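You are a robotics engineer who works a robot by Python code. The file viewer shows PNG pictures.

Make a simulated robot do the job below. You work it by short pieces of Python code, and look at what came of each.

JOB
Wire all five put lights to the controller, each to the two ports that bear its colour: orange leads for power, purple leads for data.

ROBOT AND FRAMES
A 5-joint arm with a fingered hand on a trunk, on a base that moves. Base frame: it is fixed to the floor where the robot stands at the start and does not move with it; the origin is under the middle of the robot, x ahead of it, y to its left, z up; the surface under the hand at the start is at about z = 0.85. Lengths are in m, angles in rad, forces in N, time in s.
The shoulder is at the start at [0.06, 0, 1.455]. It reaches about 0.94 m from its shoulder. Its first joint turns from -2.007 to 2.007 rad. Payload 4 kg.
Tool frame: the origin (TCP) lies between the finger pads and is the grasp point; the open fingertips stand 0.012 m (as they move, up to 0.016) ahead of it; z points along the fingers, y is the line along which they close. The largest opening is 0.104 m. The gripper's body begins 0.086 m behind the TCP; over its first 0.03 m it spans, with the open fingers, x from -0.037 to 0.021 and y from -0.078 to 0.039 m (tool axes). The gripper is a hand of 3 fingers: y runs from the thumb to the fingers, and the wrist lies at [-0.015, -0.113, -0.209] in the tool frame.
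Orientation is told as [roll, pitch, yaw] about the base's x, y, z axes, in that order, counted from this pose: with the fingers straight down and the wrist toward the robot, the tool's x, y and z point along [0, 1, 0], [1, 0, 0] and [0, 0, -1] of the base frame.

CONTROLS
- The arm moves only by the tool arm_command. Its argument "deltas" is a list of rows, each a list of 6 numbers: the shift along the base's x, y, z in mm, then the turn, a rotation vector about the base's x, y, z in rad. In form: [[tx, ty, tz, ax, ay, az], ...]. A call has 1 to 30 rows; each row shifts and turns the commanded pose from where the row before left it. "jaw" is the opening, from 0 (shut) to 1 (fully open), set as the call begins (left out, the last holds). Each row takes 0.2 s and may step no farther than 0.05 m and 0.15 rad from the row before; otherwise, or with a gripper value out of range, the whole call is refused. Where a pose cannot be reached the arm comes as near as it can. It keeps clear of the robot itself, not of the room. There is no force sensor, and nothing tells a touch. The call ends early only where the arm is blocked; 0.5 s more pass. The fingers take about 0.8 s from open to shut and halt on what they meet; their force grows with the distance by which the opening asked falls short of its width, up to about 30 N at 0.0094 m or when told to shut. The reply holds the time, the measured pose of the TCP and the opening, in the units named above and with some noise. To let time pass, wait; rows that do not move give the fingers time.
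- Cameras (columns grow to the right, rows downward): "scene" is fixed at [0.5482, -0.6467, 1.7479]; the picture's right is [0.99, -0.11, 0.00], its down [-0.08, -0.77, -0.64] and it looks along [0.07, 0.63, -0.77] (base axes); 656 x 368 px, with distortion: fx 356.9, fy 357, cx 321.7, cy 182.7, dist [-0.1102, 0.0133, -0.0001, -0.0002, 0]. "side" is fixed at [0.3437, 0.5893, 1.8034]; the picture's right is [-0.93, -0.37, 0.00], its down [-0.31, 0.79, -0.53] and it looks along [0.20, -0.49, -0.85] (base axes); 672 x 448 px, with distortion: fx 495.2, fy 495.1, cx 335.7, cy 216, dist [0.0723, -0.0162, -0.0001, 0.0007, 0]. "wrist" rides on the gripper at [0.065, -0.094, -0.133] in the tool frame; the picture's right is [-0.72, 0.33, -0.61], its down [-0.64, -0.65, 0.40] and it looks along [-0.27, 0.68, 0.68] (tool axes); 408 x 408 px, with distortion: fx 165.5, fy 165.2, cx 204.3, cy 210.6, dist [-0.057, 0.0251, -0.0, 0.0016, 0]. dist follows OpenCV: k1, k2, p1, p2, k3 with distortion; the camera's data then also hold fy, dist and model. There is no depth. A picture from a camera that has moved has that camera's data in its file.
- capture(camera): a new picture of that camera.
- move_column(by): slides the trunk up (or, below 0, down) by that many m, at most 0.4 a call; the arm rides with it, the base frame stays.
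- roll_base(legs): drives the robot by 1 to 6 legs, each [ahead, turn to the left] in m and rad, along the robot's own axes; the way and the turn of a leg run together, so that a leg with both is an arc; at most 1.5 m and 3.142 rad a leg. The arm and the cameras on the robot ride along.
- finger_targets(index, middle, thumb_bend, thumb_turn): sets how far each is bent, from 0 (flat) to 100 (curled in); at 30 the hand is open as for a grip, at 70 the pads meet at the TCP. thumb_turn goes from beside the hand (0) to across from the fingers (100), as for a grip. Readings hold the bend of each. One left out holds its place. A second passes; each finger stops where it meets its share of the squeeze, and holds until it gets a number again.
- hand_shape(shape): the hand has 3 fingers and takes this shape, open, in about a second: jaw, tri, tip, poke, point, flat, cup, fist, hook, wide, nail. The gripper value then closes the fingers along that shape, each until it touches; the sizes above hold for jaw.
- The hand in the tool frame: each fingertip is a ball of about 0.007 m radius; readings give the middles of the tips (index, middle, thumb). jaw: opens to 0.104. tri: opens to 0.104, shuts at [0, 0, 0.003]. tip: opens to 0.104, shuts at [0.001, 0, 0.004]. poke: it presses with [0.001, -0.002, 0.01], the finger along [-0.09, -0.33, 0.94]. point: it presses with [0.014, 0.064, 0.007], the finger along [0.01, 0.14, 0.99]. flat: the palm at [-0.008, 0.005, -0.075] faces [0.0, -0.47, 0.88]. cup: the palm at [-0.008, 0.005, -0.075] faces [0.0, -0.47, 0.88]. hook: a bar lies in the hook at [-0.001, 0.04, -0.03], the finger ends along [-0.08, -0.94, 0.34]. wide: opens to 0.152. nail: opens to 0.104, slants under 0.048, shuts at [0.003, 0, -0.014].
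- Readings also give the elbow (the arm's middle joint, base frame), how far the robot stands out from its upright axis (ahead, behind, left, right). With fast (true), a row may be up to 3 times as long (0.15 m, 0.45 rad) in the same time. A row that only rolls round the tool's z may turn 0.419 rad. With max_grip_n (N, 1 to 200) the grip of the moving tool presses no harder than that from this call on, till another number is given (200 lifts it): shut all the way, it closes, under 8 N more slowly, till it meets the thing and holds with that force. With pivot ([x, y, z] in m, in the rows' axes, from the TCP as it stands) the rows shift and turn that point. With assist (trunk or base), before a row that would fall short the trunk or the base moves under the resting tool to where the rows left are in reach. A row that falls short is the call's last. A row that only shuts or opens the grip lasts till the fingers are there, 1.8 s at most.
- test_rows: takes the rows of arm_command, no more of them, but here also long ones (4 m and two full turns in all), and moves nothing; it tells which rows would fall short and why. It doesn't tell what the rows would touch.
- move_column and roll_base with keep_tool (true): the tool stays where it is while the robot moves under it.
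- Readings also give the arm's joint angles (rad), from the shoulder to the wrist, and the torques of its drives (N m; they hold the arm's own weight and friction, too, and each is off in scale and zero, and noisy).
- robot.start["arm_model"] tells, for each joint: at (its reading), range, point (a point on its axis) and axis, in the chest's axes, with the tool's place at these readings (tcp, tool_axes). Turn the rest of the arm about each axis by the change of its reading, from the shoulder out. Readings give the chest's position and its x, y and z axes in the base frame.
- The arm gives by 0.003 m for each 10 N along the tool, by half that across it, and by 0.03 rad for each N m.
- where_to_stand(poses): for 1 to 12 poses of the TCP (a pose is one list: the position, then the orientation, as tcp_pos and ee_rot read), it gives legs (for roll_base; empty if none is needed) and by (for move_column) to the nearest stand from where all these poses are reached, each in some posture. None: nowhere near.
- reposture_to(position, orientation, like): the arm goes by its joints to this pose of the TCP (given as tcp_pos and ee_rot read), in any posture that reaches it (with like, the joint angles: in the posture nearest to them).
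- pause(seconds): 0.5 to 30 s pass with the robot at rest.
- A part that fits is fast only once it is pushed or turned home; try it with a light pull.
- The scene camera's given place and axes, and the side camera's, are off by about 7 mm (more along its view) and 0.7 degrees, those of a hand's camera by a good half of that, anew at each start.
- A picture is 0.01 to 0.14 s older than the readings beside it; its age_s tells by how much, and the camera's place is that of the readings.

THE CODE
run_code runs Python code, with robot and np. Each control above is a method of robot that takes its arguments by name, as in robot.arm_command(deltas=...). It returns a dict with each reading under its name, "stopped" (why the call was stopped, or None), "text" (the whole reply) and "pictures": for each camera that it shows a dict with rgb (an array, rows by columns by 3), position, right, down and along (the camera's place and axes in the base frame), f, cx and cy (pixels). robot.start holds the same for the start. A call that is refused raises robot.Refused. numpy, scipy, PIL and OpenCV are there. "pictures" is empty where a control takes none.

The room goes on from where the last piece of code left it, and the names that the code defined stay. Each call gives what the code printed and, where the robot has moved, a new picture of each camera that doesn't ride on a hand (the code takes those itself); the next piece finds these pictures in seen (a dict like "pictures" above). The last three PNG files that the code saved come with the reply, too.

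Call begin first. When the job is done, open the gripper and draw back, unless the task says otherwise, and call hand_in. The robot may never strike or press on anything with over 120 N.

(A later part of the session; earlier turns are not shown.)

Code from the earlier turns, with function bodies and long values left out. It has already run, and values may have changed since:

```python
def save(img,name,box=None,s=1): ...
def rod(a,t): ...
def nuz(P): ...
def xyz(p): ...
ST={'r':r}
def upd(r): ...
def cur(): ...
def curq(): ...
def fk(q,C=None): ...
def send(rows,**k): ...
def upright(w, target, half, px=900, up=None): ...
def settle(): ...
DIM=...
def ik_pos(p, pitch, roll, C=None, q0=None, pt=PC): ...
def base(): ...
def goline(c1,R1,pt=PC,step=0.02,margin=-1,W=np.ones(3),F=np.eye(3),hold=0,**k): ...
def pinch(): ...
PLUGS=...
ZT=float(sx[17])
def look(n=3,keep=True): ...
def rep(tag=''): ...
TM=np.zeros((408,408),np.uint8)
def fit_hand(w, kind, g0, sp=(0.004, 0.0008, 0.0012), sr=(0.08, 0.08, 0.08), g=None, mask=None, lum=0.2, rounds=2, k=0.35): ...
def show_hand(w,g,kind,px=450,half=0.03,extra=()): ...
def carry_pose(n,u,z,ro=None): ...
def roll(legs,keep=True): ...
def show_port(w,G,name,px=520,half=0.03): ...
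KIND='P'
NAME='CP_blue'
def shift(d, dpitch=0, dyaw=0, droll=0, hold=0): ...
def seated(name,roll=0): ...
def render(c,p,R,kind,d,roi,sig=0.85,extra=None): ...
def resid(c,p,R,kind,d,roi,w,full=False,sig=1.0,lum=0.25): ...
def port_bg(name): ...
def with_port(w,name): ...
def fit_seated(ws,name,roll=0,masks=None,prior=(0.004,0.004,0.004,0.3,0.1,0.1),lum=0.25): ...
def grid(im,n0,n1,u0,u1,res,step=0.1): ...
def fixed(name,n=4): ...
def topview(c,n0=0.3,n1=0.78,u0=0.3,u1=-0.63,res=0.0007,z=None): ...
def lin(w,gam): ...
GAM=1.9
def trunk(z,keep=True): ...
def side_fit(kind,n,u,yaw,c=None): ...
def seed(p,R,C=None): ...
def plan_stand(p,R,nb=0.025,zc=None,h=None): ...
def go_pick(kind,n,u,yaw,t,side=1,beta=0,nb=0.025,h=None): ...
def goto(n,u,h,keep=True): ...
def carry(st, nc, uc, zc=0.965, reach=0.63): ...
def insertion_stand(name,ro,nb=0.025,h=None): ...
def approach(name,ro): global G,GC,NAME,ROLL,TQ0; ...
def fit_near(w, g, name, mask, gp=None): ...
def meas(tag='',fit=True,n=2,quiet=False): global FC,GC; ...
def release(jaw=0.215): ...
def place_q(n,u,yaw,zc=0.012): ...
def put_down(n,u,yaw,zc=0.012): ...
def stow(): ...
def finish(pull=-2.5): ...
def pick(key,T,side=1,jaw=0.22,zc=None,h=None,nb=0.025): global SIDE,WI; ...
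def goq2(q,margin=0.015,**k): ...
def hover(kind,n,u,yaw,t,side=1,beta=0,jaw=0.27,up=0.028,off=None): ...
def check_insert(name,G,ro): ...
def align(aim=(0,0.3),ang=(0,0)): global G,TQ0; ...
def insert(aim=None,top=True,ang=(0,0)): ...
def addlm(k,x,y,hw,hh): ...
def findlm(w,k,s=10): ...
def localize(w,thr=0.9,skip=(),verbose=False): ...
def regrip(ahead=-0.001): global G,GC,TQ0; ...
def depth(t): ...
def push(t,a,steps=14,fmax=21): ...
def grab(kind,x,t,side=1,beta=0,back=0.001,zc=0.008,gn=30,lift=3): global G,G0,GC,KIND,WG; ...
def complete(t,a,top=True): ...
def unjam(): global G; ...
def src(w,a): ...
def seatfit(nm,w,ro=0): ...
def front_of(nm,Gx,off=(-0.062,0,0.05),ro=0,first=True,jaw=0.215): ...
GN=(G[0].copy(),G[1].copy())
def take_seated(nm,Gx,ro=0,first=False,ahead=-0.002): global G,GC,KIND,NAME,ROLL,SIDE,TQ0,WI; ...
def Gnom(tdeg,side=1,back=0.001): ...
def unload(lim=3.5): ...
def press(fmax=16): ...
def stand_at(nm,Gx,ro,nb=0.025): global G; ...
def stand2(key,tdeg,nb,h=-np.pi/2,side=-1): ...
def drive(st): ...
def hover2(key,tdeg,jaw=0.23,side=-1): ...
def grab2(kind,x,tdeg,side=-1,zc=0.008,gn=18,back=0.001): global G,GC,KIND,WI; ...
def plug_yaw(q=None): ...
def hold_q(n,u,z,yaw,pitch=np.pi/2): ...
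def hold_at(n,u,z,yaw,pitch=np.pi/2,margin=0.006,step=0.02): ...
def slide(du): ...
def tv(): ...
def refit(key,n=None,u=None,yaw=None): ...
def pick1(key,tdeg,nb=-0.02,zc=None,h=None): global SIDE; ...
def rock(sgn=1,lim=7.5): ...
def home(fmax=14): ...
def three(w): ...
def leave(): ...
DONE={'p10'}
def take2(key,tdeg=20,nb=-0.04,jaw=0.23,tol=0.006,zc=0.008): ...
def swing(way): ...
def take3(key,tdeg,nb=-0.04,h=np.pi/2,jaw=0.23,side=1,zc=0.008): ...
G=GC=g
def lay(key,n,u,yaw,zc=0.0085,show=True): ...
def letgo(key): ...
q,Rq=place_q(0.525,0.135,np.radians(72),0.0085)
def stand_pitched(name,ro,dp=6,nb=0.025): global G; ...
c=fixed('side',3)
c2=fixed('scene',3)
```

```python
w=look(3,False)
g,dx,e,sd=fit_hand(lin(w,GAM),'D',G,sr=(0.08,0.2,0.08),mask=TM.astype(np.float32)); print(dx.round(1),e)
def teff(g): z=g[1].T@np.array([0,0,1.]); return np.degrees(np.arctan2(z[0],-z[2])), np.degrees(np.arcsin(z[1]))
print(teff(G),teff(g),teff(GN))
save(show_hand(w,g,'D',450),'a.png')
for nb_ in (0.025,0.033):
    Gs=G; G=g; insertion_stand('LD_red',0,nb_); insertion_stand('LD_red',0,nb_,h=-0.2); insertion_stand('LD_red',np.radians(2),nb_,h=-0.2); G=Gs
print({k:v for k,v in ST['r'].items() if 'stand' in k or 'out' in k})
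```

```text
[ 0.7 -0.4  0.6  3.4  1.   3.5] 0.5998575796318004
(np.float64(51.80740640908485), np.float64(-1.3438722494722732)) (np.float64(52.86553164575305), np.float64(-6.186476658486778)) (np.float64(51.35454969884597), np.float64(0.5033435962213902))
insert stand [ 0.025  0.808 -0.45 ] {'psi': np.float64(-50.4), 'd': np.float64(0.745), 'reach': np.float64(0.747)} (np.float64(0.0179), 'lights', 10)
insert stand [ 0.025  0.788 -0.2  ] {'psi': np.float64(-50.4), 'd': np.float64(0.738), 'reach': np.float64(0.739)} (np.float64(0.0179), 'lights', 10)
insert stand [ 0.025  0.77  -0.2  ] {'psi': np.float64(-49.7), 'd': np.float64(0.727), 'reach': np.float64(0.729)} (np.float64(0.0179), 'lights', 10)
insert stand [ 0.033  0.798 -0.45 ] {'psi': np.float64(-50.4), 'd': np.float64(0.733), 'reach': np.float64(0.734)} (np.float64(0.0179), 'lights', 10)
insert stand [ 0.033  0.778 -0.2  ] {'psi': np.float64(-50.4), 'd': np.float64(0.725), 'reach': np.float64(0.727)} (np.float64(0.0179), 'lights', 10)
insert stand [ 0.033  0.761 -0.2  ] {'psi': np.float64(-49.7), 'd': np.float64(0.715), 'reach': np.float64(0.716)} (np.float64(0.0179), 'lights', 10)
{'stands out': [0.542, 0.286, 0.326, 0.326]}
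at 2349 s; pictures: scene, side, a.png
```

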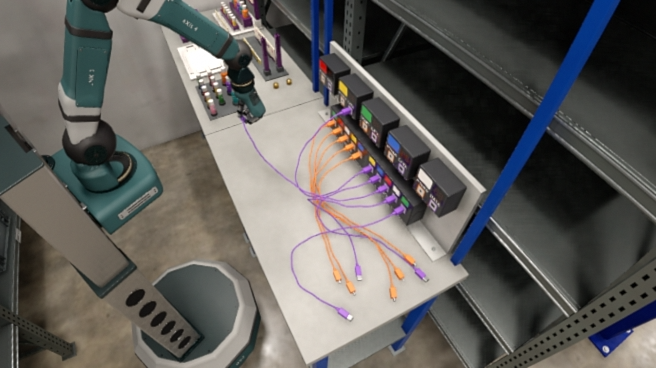

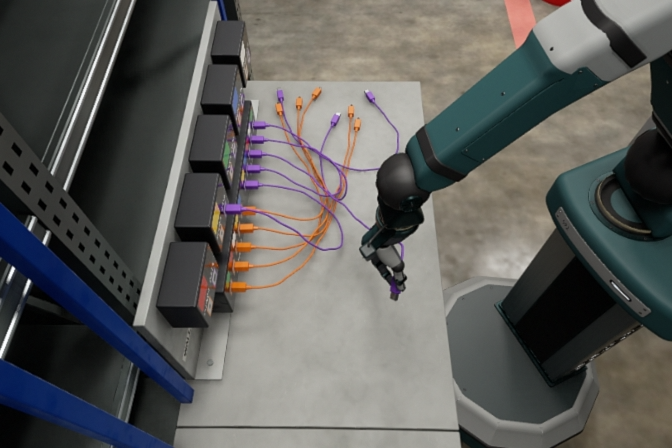

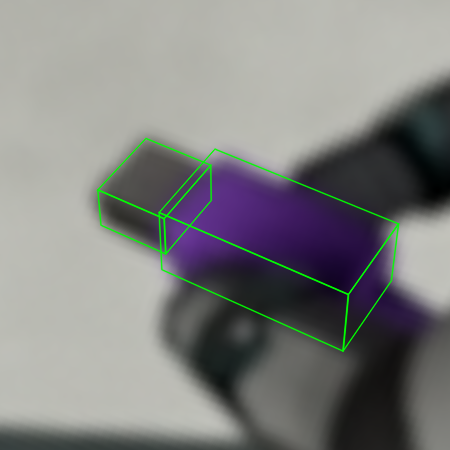

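```python
st,info=insertion_stand('LD_red',0,0.031,h=-0.3)
carry((0.031,0.50,-np.pi/2),0.44,0.05,zc=1.03)
def slant(n,u,z,pitch=np.radians(42),ro=0.9):
    q,e=ik_pos(xyz([n,u,z]),pitch,ro); assert e<0.002
    goline(xyz([n,u,z]),fk(q)[1],margin=0.02); print('slant',nuz(pinch()).round(3),curq().round(2),'yaw %.0f'%plug_yaw())
def walk(st,n,u,z):
    while st[1]-base()[1]>0.008:
        du=min(0.07,st[1]-base()[1]); slant(n,u-du/2,z); slide(du)
    slant(n,u,z)
    for i in range(3):
        d=st[2]-base()[2]
        if abs(d)<0.05: break
        r=roll([[0,d]],keep=True); print(r['stopped'],np.round(base(),3),nuz(pinch()).round(3))
walk((0.031,min(st[1],0.675),-0.3),0.52,0.06,1.05)
c=fixed('side',3); c2=fixed('scene',3)
save(np.hstack([upright(c,xyz([0.57,-0.1,0.95]),0.25,600),upright(c2,xyz([0.57,-0.1,0.95]),0.25,600)]),'a.png')
```

```text
insert stand [ 0.031  0.686 -0.3  ] {'psi': np.float64(-46.0), 'd': np.float64(0.664), 'reach': np.float64(0.665)} (np.float64(0.0181), 'lights', 10)
carry 0.05 0.05 0.05
base [ 0.028  0.505 -1.571] t 2402.4
slant [0.521 0.025 1.049] [-0.8   0.6   1.85 -0.15  0.9 ] yaw 11
base [ 0.027  0.577 -1.57 ] pinch [0.52  0.096 1.047] 
slant [0.521 0.026 1.051] [-0.73  0.7   1.66 -0.05  0.9 ] yaw 7
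base [ 0.028  0.65  -1.57 ] pinch [0.521 0.099 1.053] 
slant [0.52  0.044 1.049] [-0.68  0.79  1.48  0.03  0.9 ] yaw 4
base [ 0.028  0.672 -1.57 ] pinch [0.519 0.068 1.05 ] 
slant [0.52  0.06  1.049] [-0.68  0.81  1.45  0.04  0.9 ] yaw 4
None [ 0.028  0.672 -1.382] [0.519 0.059 1.05 ]
None [ 0.028  0.672 -1.181] [0.522 0.061 1.049]
None [ 0.028  0.672 -1.021] [0.52  0.059 1.049]
at 2421 s; pictures: scene, side, a.png
```

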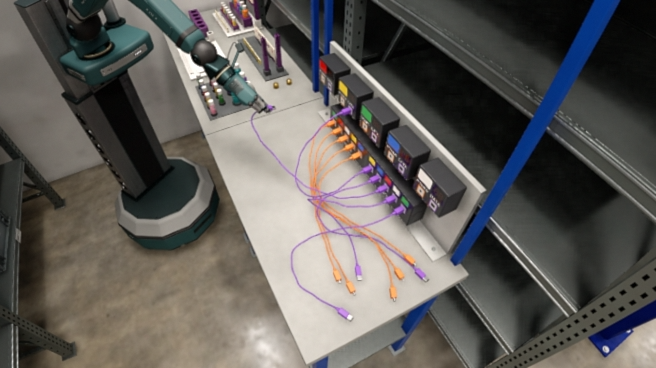

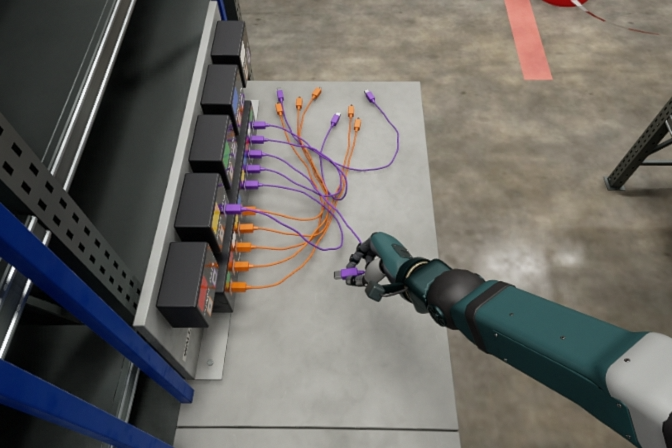

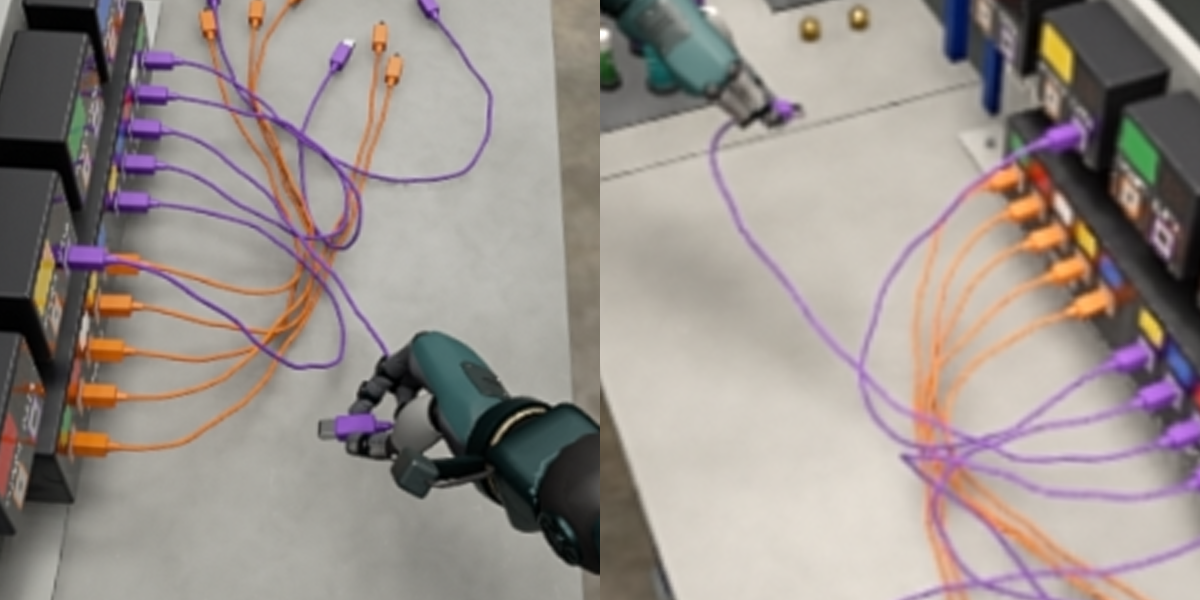

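```python
def turn_kept(h,n,u,z):
    for i in range(12):
        d=h-base()[2]
        if abs(d)<0.05: break
        r=roll([[0,d]],keep=True)
        if r['stopped']: print(r['stopped']); break
    print('base',np.round(base(),3))
turn_kept(-0.3,0.52,0.06,1.05)
approach('LD_red',0); check_insert('LD_red',G,0)
w,t,a=meas('far'); print(teff(GC))
c=fixed('side',3); c2=fixed('scene',3)
save(np.hstack([show_port(w,GC,NAME,500,0.04),upright(c,xyz([0.57,-0.1,0.95]),0.25,500),upright(c2,xyz([0.57,-0.1,0.95]),0.25,500)]),'a.png')
```

```text
base [ 0.028  0.672 -0.297]
final q [0.481  1.2194 0.7924 0.0929 1.1587] err 0.0 [ 0.3 -0.3  1.2] clear (np.float64(0.0447), 'lights', 7) cam n [0.6714 0.167  1.1925]
far tip [-22.6, -1.2, 2.6] ang [-1.6, 4.0, 0.8] F [0.4, -0.3, 0.0] fit [1.6, -0.5, 0.4, 0.9, -4.1, -1.4] 0.39 np 8 0.16
(np.float64(47.71908528473342), np.float64(-0.8745091845995201))
at 2435 s; pictures: scene, side, a.png
```

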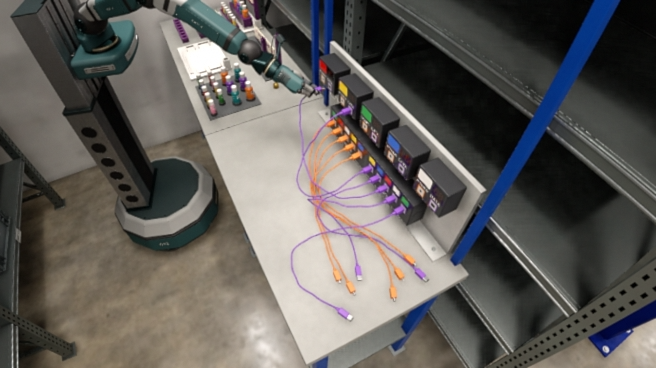

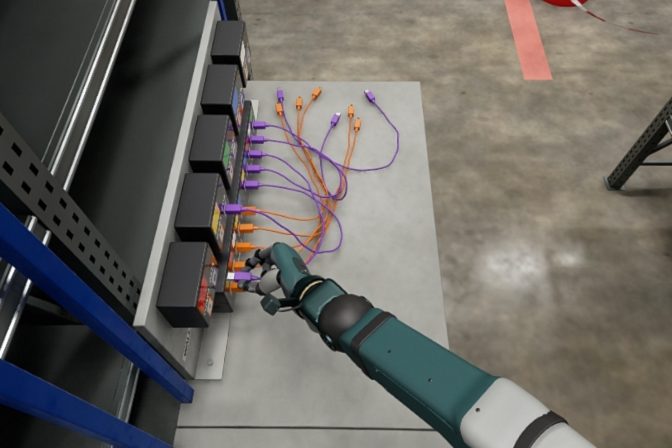

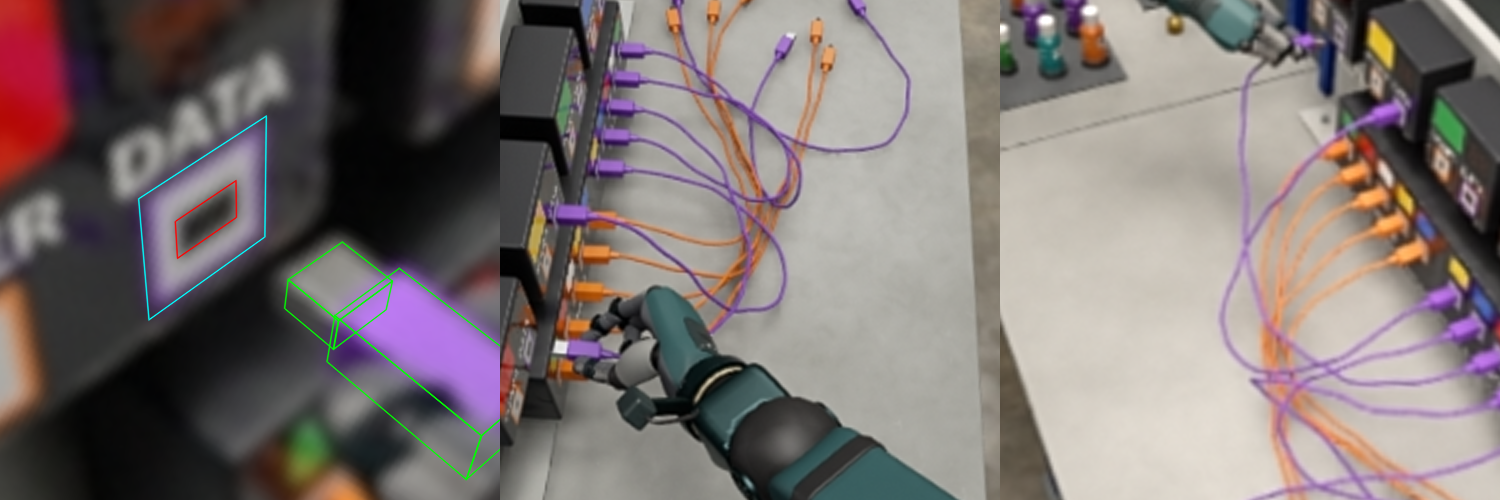

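```python
def push(t,a,steps=16,fmax=20):
    full=DIM[KIND]['tl']*1000; a0=(-0.7,-1.9) if KIND=='D' else (0,0)
    for i in range(steps):
        inside=t[0]>0.6
        if KIND=='D' and t[0]>3.5: d=[2.0,float(np.clip(0.5*(0.3*FC[0]-FC[1]),-0.5,1.0)),float(np.clip(-0.1*FC[2],-0.5,0.5))]
        else: d=[2.0,np.clip(0.25*(a[0]-a0[0]),-1,1) if inside else 0.25*(KIND=='D'),np.clip(0.25*(a[1]-a0[1]),-1,1) if inside else 0]
        shift(d); w,t,a=meas('push')
        if depth(t)>full-(1.3 if KIND=='D' else 2.0): return 'in',w,t,a
        if t[0]<0.3 and FC[0]>8.5: return 'face',w,t,a
        if FC[0]>fmax or max(abs(a[0]),abs(a[1]))>9: return 'stuck',w,t,a
    return 'steps',w,t,a
w,t,a=align((-0.6,-0.6),(-1.2,-1.2))
st_,w,t,a=push(t,a); print(st_)
save(three(w),'a.png')
```

```text
8mm tip [-8.2, -1.4, -0.5] ang [0.2, -0.6, 0.6] F [-3.1, 1.8, 2.0] fit [-0.1, -0.0, -0.0, 0.1, 0.3, -0.9] 0.42 np 4 0.08
4mm tip [-5.1, -0.5, -1.7] ang [0.3, -0.7, 0.7] F [-3.6, 2.8, 2.9] fit [-0.1, -0.1, -0.1, 0.2, 0.6, -0.9] 0.41 np 5 0.15
adj tip [-4.7, 0.6, -0.6] ang [0.7, -0.4, 0.8] F [-2.2, 1.8, 1.6] fit [-0.2, -0.0, -0.0, 0.3, 0.3, -0.6] 0.36 np 6 0.13
adj tip [-4.7, -1.3, -0.1] ang [-0.8, 0.1, 1.6] F [-1.3, 1.4, 1.3] fit [-0.8, 0.3, -0.4, 1.1, -0.3, -2.1] 0.37 np 6 0.1
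adj tip [-3.2, -1.0, -0.2] ang [-1.0, 0.0, 1.7] F [-3.0, 2.2, 1.9] fit [-0.7, 0.3, -0.4, 1.2, -0.2, -2.3] 0.41 np 4 0.1
clear (np.float64(0.0605), 'lights', 7)
push tip [-2.0, -0.5, -1.2] ang [-1.3, -0.9, 1.7] F [0.3, -0.8, -0.3] fit [-0.3, 0.3, -0.3, 0.1, 0.9, -0.4] 0.36 np 4 0.11
push tip [-0.5, -0.4, -0.5] ang [-1.7, 0.8, 1.5] F [3.2, -1.6, -1.7] fit [-0.6, 0.2, -0.2, -0.3, -0.8, -0.8] 0.34 np 3 0.09
push tip [0.7, -0.9, -1.1] ang [-1.0, -1.2, 1.4] F [0.4, 1.4, 0.2] fit [-1.1, -0.1, 0.1, -0.4, 1.2, -0.2] 0.33 np 4 0.1
push tip [1.2, -0.9, -1.2] ang [-0.8, -1.2, 1.1] F [4.4, 1.6, -0.4] fit [-1.5, -0.1, 0.0, -0.6, 1.2, -0.2] 0.33 np 3 0.1
push tip [3.5, -1.0, -0.9] ang [-0.6, -2.8, 1.4] F [4.2, 0.5, -0.1] fit [-1.6, -0.1, -0.0, -0.4, 2.8, -0.1] 0.31 np 3 0.13
push tip [4.0, -0.9, -0.7] ang [-0.4, -2.7, 1.4] F [6.0, 1.7, -0.3] fit [-1.8, -0.0, -0.1, -0.4, 2.7, 0.0] 0.35 np 3 0.11
push tip [4.9, -1.0, -1.1] ang [-0.1, -3.2, 1.6] F [8.8, 0.9, -0.0] fit [-1.8, -0.1, -0.0, -0.3, 3.3, 0.4] 0.36 np 3 0.11
push tip [5.7, -1.0, -1.1] ang [-0.2, -3.5, 1.8] F [10.6, 2.0, 0.4] fit [-2.2, -0.1, 0.0, -0.2, 3.5, 0.2] 0.38 np 3 0.11
push tip [8.8, -0.7, -0.8] ang [-0.8, -2.4, 2.0] F [10.0, 1.9, -0.5] fit [-1.8, -0.2, 0.1, 0.1, 2.5, -0.6] 0.43 np 3 0.13
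push tip [9.6, -1.0, -0.7] ang [-1.0, -2.9, 2.1] F [9.7, 2.4, -0.0] fit [-2.1, -0.2, 0.1, 0.1, 3.0, -0.7] 0.45 np 3 0.15
in
at 2453 s; pictures: scene, side, a.png
```

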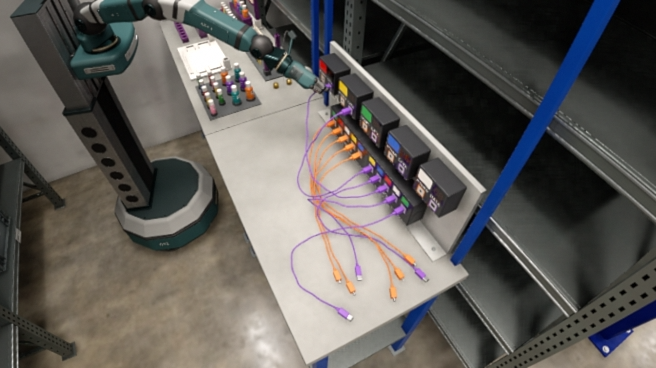

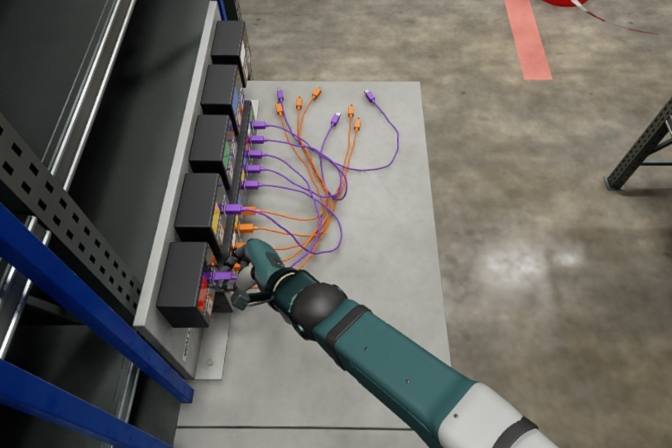

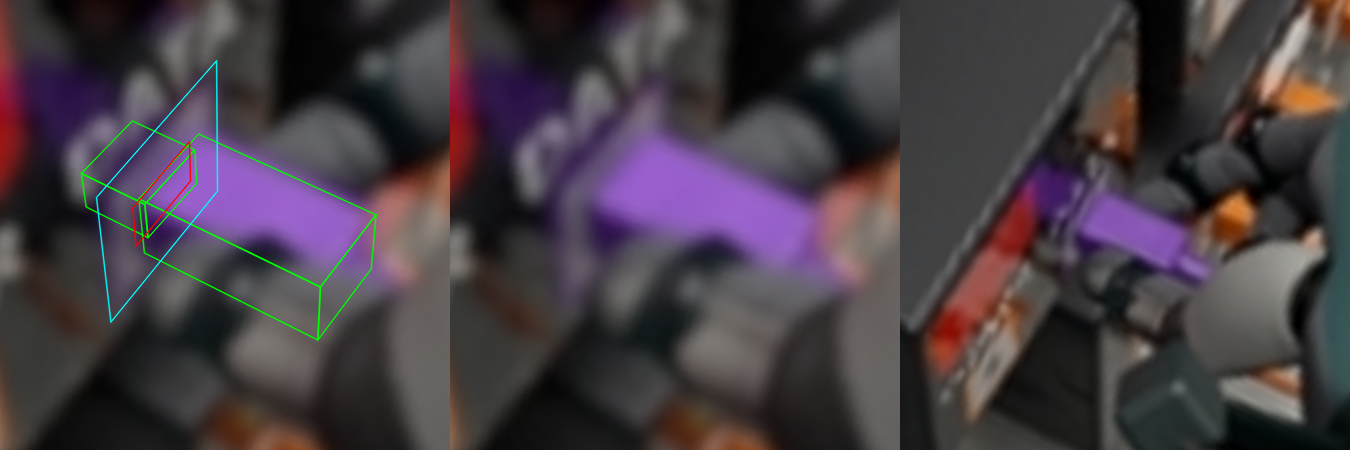

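```python
ok_=home(15); print(ok_)
if ok_: leave(); DONE.add('p9')
```

```text
press tip [9.4, -0.6, -0.4] ang [-0.7, -3.6, 2.3] F [13.6, 2.6, 1.2] fit [-2.7, -0.2, 0.0, 0.2, 3.5, -0.5] 0.46 np 3 0.12
press tip [9.4, -0.7, -0.6] ang [-0.7, -3.9, 2.4] F [17.7, 0.4, -0.6] fit [-3.1, -0.1, -0.0, 0.3, 3.8, -0.6] 0.44 np 3 0.14
pulled [-5.2  3.1  0.8] tip [ 9.7 -0.6 -0.3] held
pressed [13.   1.  -0.7] [ 9.6 -0.7 -0.5] [-1.5 -3.1  2.8]
unloaded [ 2.4  2.3 -1.1]
True
seated LD_red [-1.2 -0.  -0.   0.8  1.7  0.1] 0.47
at 2476 s; pictures: scene, side, a.png, b.png
```

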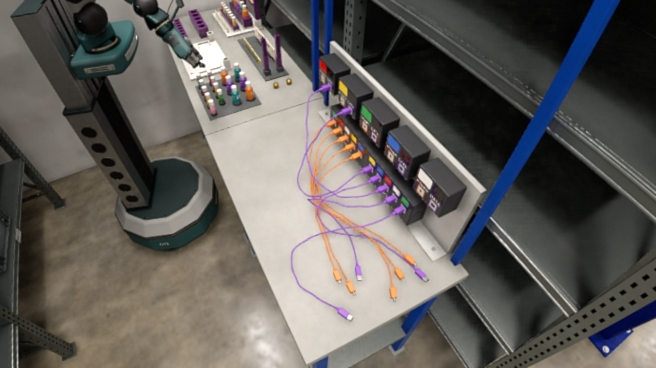

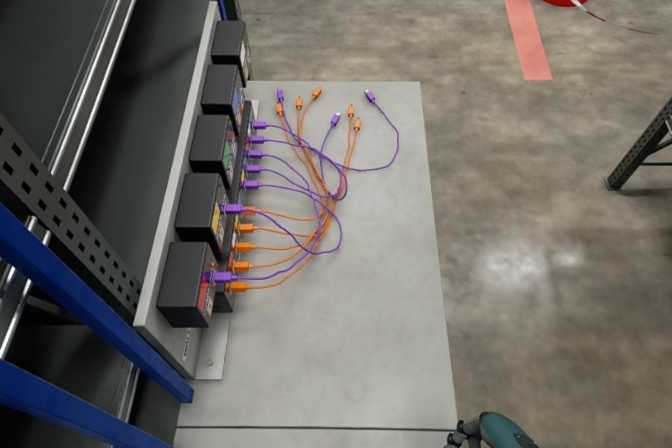

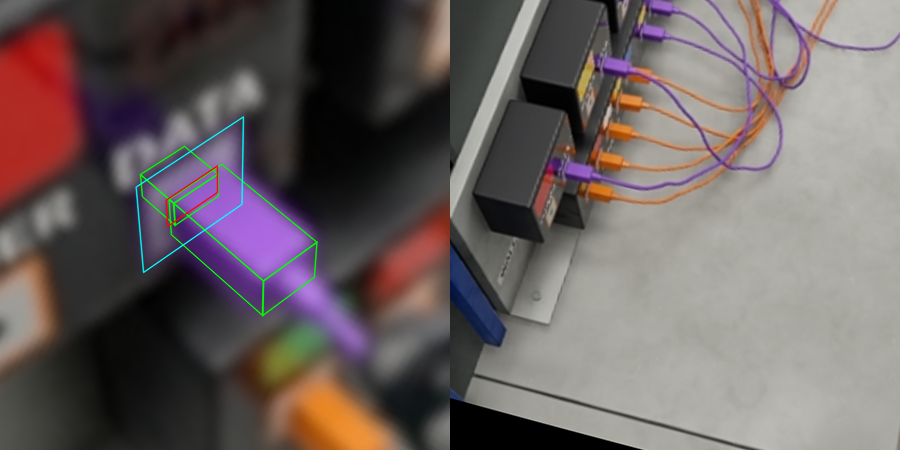

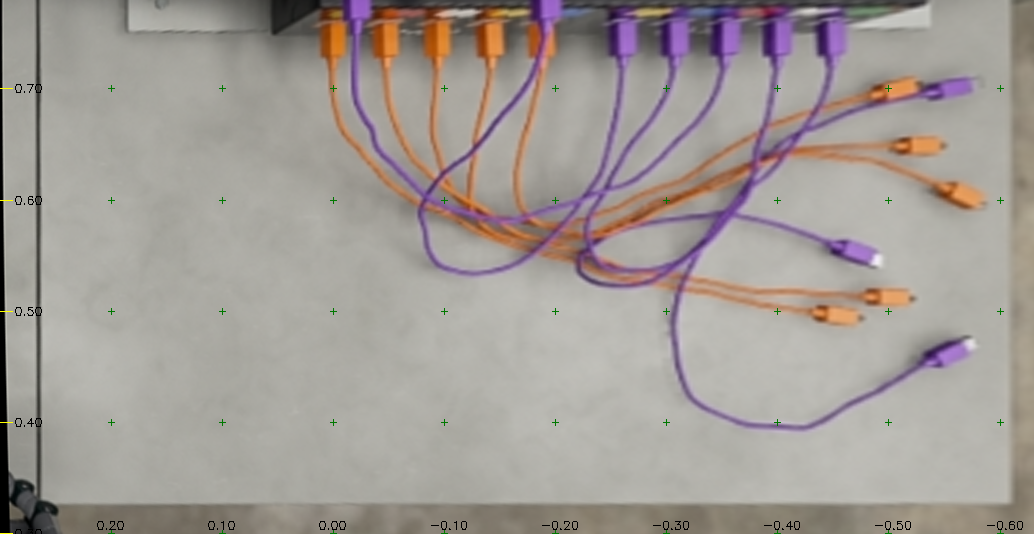

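```python
take2('p8',25,-0.02)
```

```text
p8 [  0.4617  -0.5489 -64.5771] 0.39
stand [-0.02  -0.444 -1.571] {'psi': np.float64(-3.9), 'd': np.float64(0.347), 'reach': np.float64(0.377)} (np.float64(-0.0), 'table', 8)
base [-0.022 -0.445 -1.57 ]
hover fit [ 0.4628 -0.5483] -64.3 0.46
down [-0.  -0.3 -0.5] dtq [-0.2 -0.1 -0.1  0.1  0.1] rot err [-0.3  0.1  0.2]
closed pinch [ 0.4622 -0.5475  0.8586] w 0.0063 tips [0.0015, 0.0101, 0.0036] [-0.008, -0.0124, 0.002] tq [ -0.44 -16.07  -2.74  -0.62   0.13]
lifted pinch [ 0.4631 -0.5475  0.8876] w 0.0069 tips [0.0024, 0.0046, 0.0023] [-0.0157, -0.0103, -0.0001] tq [ -0.23 -15.8   -2.48  -0.86   0.14]
at 2509 s; pictures: scene, side, a.png
```

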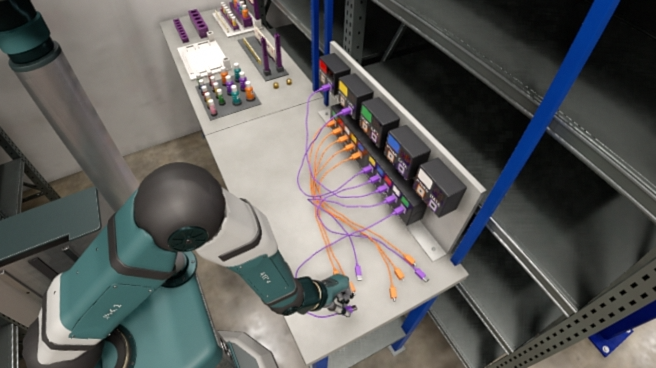

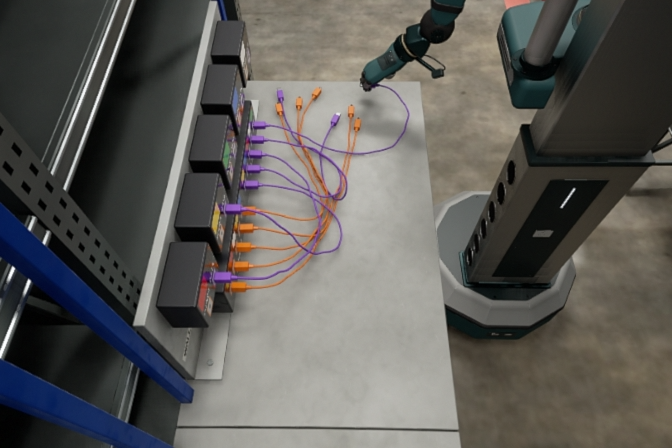

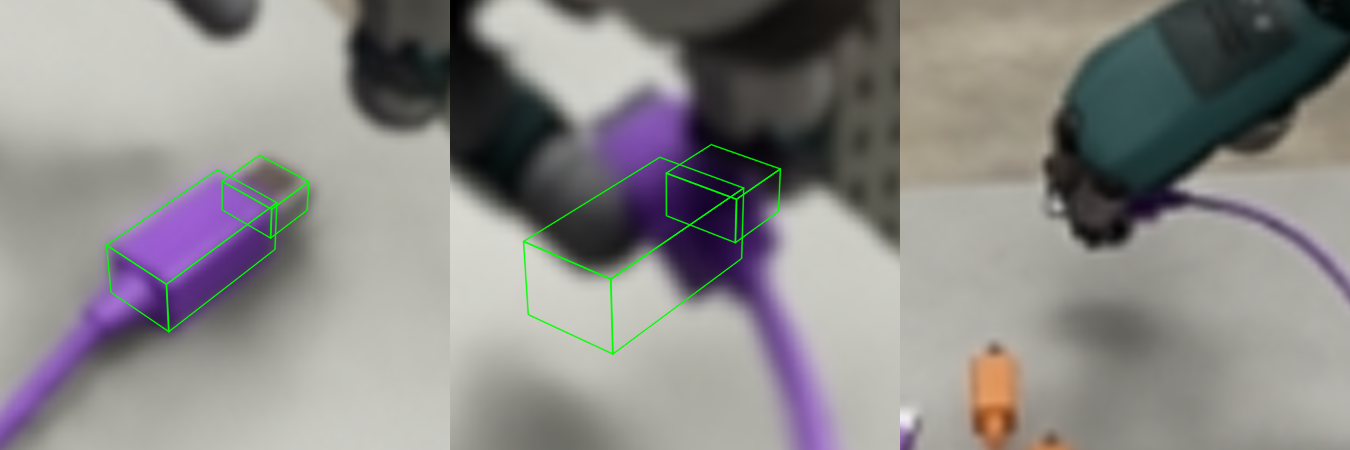

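```python
R=cur()[1]; c=xyz([0.458,-0.535,ZT+0.0095])
goline(c+[0,0,0.008],R,step=0.008); goline(c,R,step=0.003); settle(); rep('down')
im0=upright(look(2,False),pinch(),0.04,450)
send([[0]*6]*4,jaw=0.33); rep('open'); im1=upright(look(2,False),pinch(),0.04,450)
goline(pinch()+[0,0,0.05],cur()[1],step=0.01); im2=upright(look(2,False),c,0.05,450)
save(np.hstack([im0,im1,im2]),'a.png'); save(topview(fixed('side'),res=0.0009),'b.png')
```

```text
down pinch [ 0.4596 -0.534   0.8586] w 0.0035 tips [0.0038, 0.0007, 0.0007] [-0.017, -0.0052, -0.0013] tq [  0.08 -16.83  -2.21  -0.82   0.14]
open pinch [ 0.4596 -0.534   0.8586] w 0.035 tips [-0.0006, 0.0253, 0.0034] [0.0003, -0.0249, 0.0036] tq [  0.15 -16.59  -1.84  -0.8    0.15]
at 2517 s; pictures: scene, side, a.png, b.png
```

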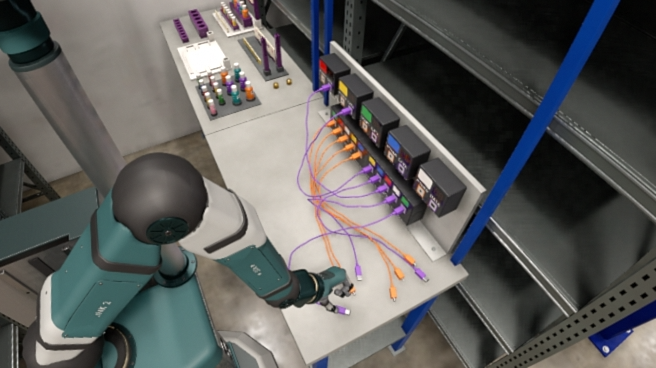

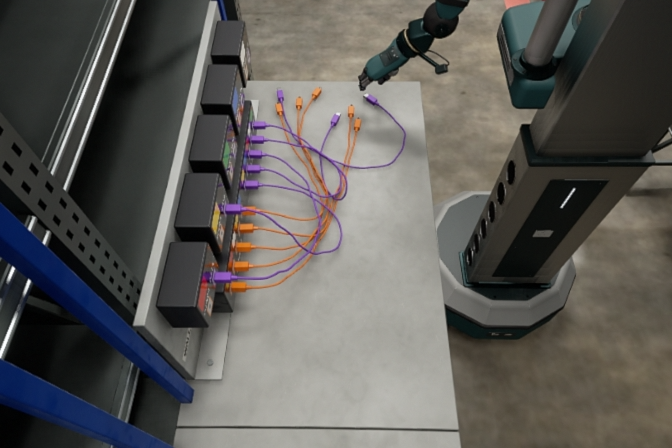

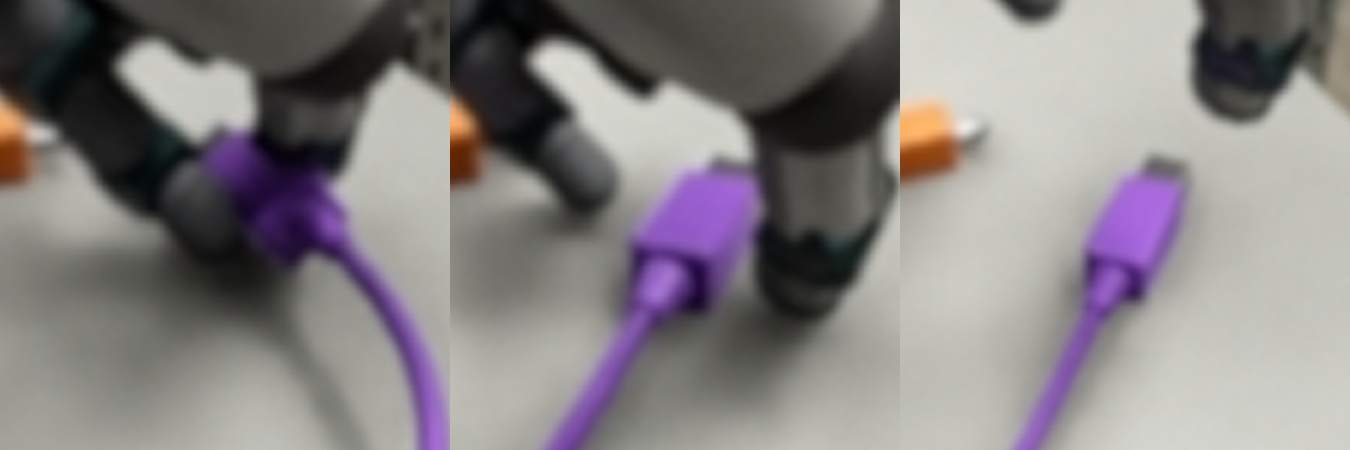

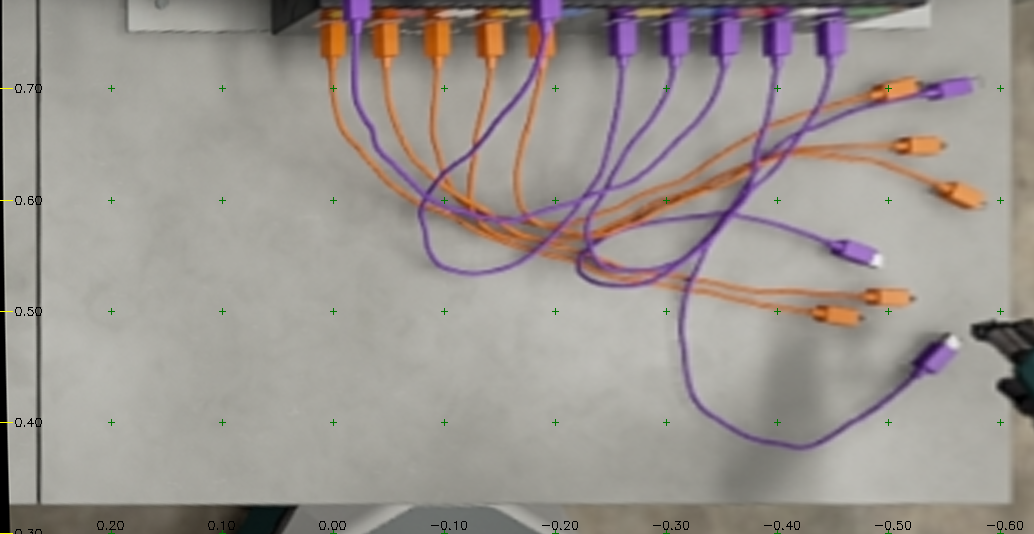

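```python
stow(); upd(robot.hand_shape(shape='jaw')); send([[0]*6]*3,jaw=0.25); rep('jaw')
refit('p8',0.459,-0.54,-48)
st,info=stand2('p8',8,-0.02,h=np.pi/2)
take3('p8',8,nb=-0.02,h=np.pi/2,jaw=0.25,side=-1,zc=0.0082); print(ST['r']['fingertips'])
```

```text
jaw pinch [ 0.2018 -0.8484  1.0724] w 0.0256 tips [0.006, 0.0189, 0.004] [-0.0002, -0.0211, 0.0028] tq [-0.46 -8.59 -5.27 -0.69  0.1 ]
p8 [  0.4579  -0.5377 -45.0125] 0.4
stand [-0.02  -0.932  1.571] {'psi': np.float64(34.5), 'd': np.float64(0.469), 'reach': np.float64(0.488)} (np.float64(-0.0007), 'table', 8)
stand [-0.02  -0.932  1.571] {'psi': np.float64(34.5), 'd': np.float64(0.469), 'reach': np.float64(0.488)} (np.float64(-0.0007), 'table', 8)
base [-0.023 -0.937  1.57 ]
hover fit [ 0.4579 -0.5369] -45.7 0.33
down [0.6 0.3 0.3] dtq [-0.4  0.7  0.8  0.3  0. ] rot err [0.4 0.3 0.1]
closed pinch [ 0.4573 -0.5357  0.8593] w 0.0103 tips [0.0061, 0.0114, 0.004] [0.0003, -0.0142, 0.0023] tq [ -0.18 -19.78  -3.38  -0.51   0.09]
lifted pinch [ 0.4556 -0.5371  0.8903] w 0.0098 tips [0.0061, 0.0114, 0.004] [0.0003, -0.0142, 0.0023] tq [  0.05 -19.65  -4.6   -0.77   0.14]
[[0.0061, 0.0114, 0.004], [-0.0101, 0.0108, 0.0035], [0.0003, -0.0142, 0.0023]]
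at 2554 s; pictures: scene, side, a.png
```

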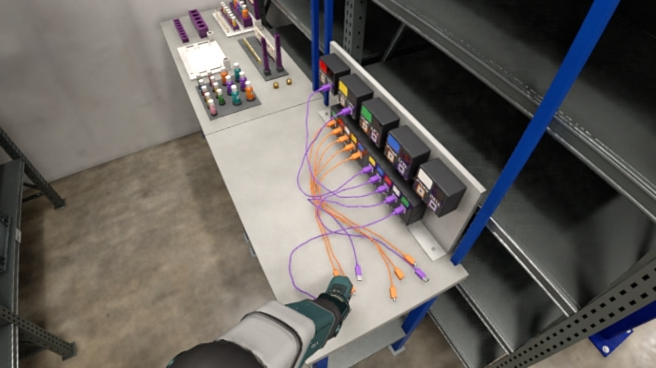

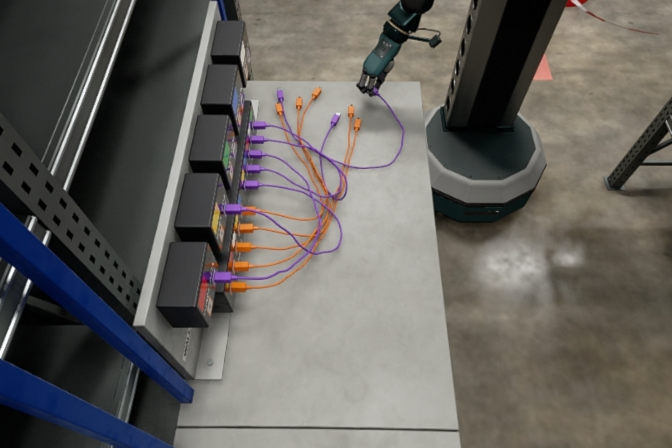

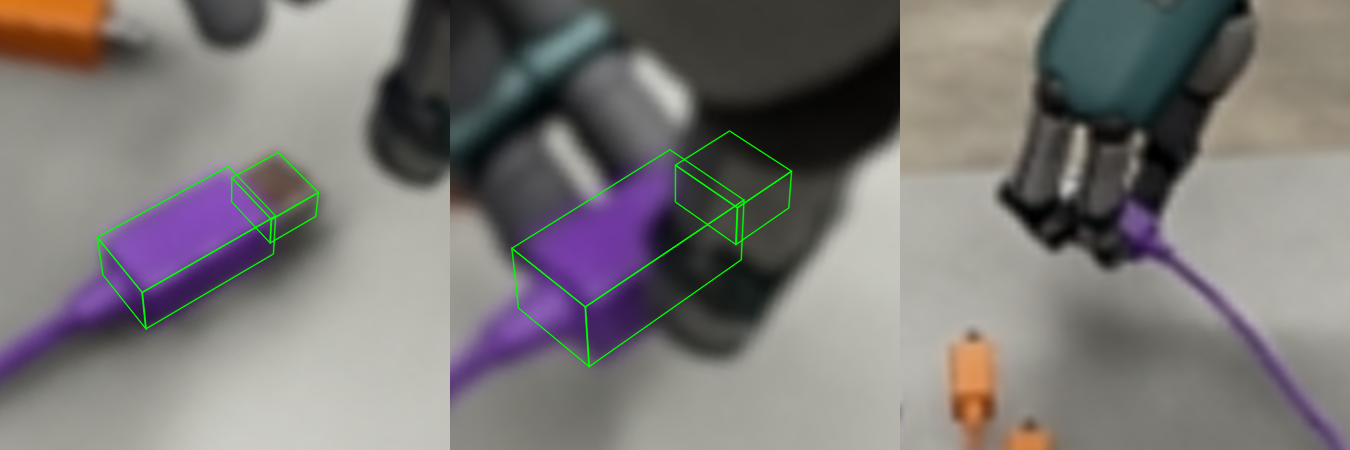

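```python
hold_at(0.38,-0.53,0.97,-90)
assert goto(-0.023,-0.52,-np.pi/2); assert not roll([[-0.16,0]],keep=True)['stopped']; print(base())
swing([(0.34,-0.46,0.99,-135),(0.32,-0.36,0.99,-170),(0.33,-0.24,0.99,-205),(0.37,-0.13,0.97,-235),(0.42,-0.04,0.94,-265)])
```

```text
hold [ 0.38  -0.531  0.969] yaw -90 q [0.92 0.79 1.52 0.82 0.57] 
(np.float64(-0.021980499478708258), np.float64(-0.3623684142453182), np.float64(-1.5706809174637137))
base [-0.023 -0.283 -1.568] pinch [ 0.38  -0.459  0.968] 
hold [ 0.339 -0.46   0.991] yaw -135 q [-1.18  0.44  2.09  0.61  0.32] 
base [-0.023 -0.184 -1.568] pinch [ 0.34  -0.362  0.991] 
hold [ 0.321 -0.359  0.99 ] yaw -170 q [-1.13  0.36  2.23  0.55  0.89] 
base [-0.024 -0.064 -1.569] pinch [ 0.321 -0.241  0.99 ] 
hold [ 0.329 -0.241  0.991] yaw 155 q [-1.15  0.33  2.29  0.53  1.51] 
base [-0.024  0.046 -1.568] pinch [ 0.329 -0.131  0.989] 
hold [ 0.37  -0.129  0.971] yaw 125 q [-1.23  0.42  2.22  0.5   2.11] 
base [-0.024  0.135 -1.568] pinch [ 0.37  -0.041  0.97 ] 
hold [ 0.42  -0.038  0.941] yaw 95 q [-1.32  0.57  2.08  0.49  2.72]
at 2613 s; pictures: scene, side, b.png
```

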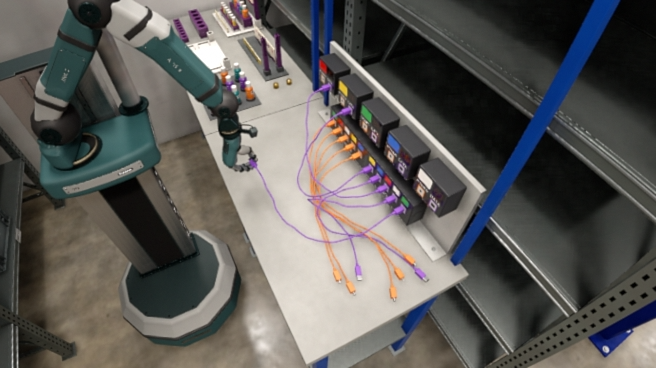

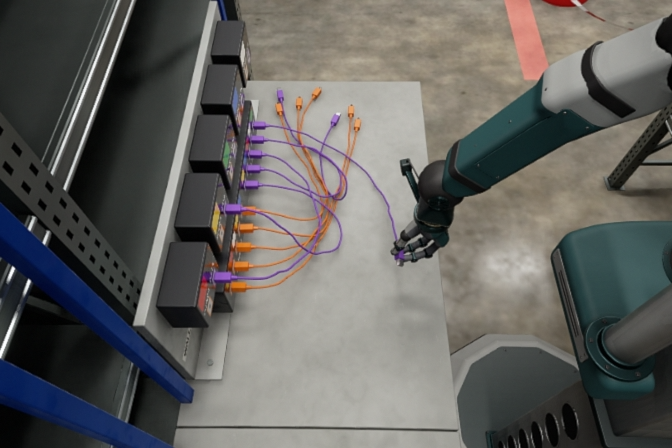

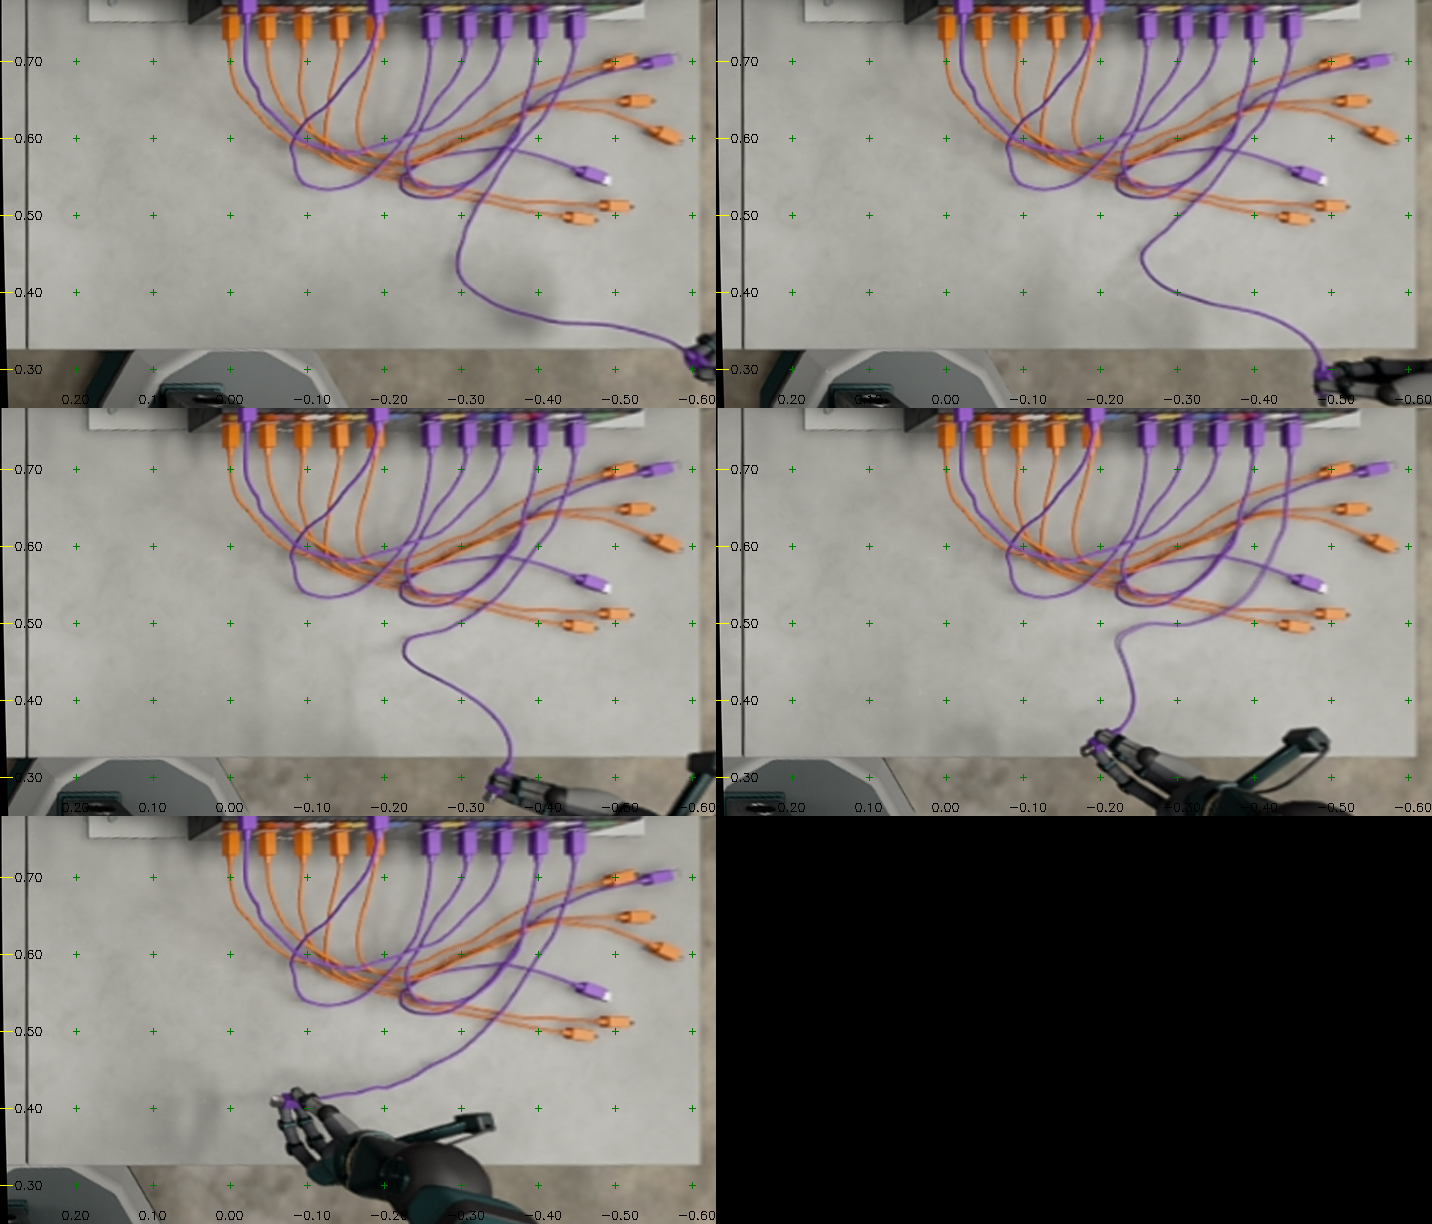

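```python
lay('p8',0.445,-0.02,76); letgo('p8'); refit('p8')
```

```text
lay stand [-0.024  0.254 -1.568] {'psi': np.float64(-23.8), 'd': np.float64(0.629), 'reach': np.float64(0.643)}
hold [ 0.445 -0.02   0.919] yaw 76 q [-1.16  0.72  1.85  0.57  2.89] 
place: yaw 76 pitch -0 roll 0 4.412432327113536e-07 (np.float64(0.0017), 'table', 8)
q [-1.16  1.26  1.02  1.52  2.93]
hold [ 0.444 -0.021  1.021] yaw 76 q [-1.15  0.51  1.86  0.78  2.89] 
p8 [ 0.4484 -0.0184 74.9473] 0.35
at 2634 s; pictures: scene, side, b.png, a.png
```

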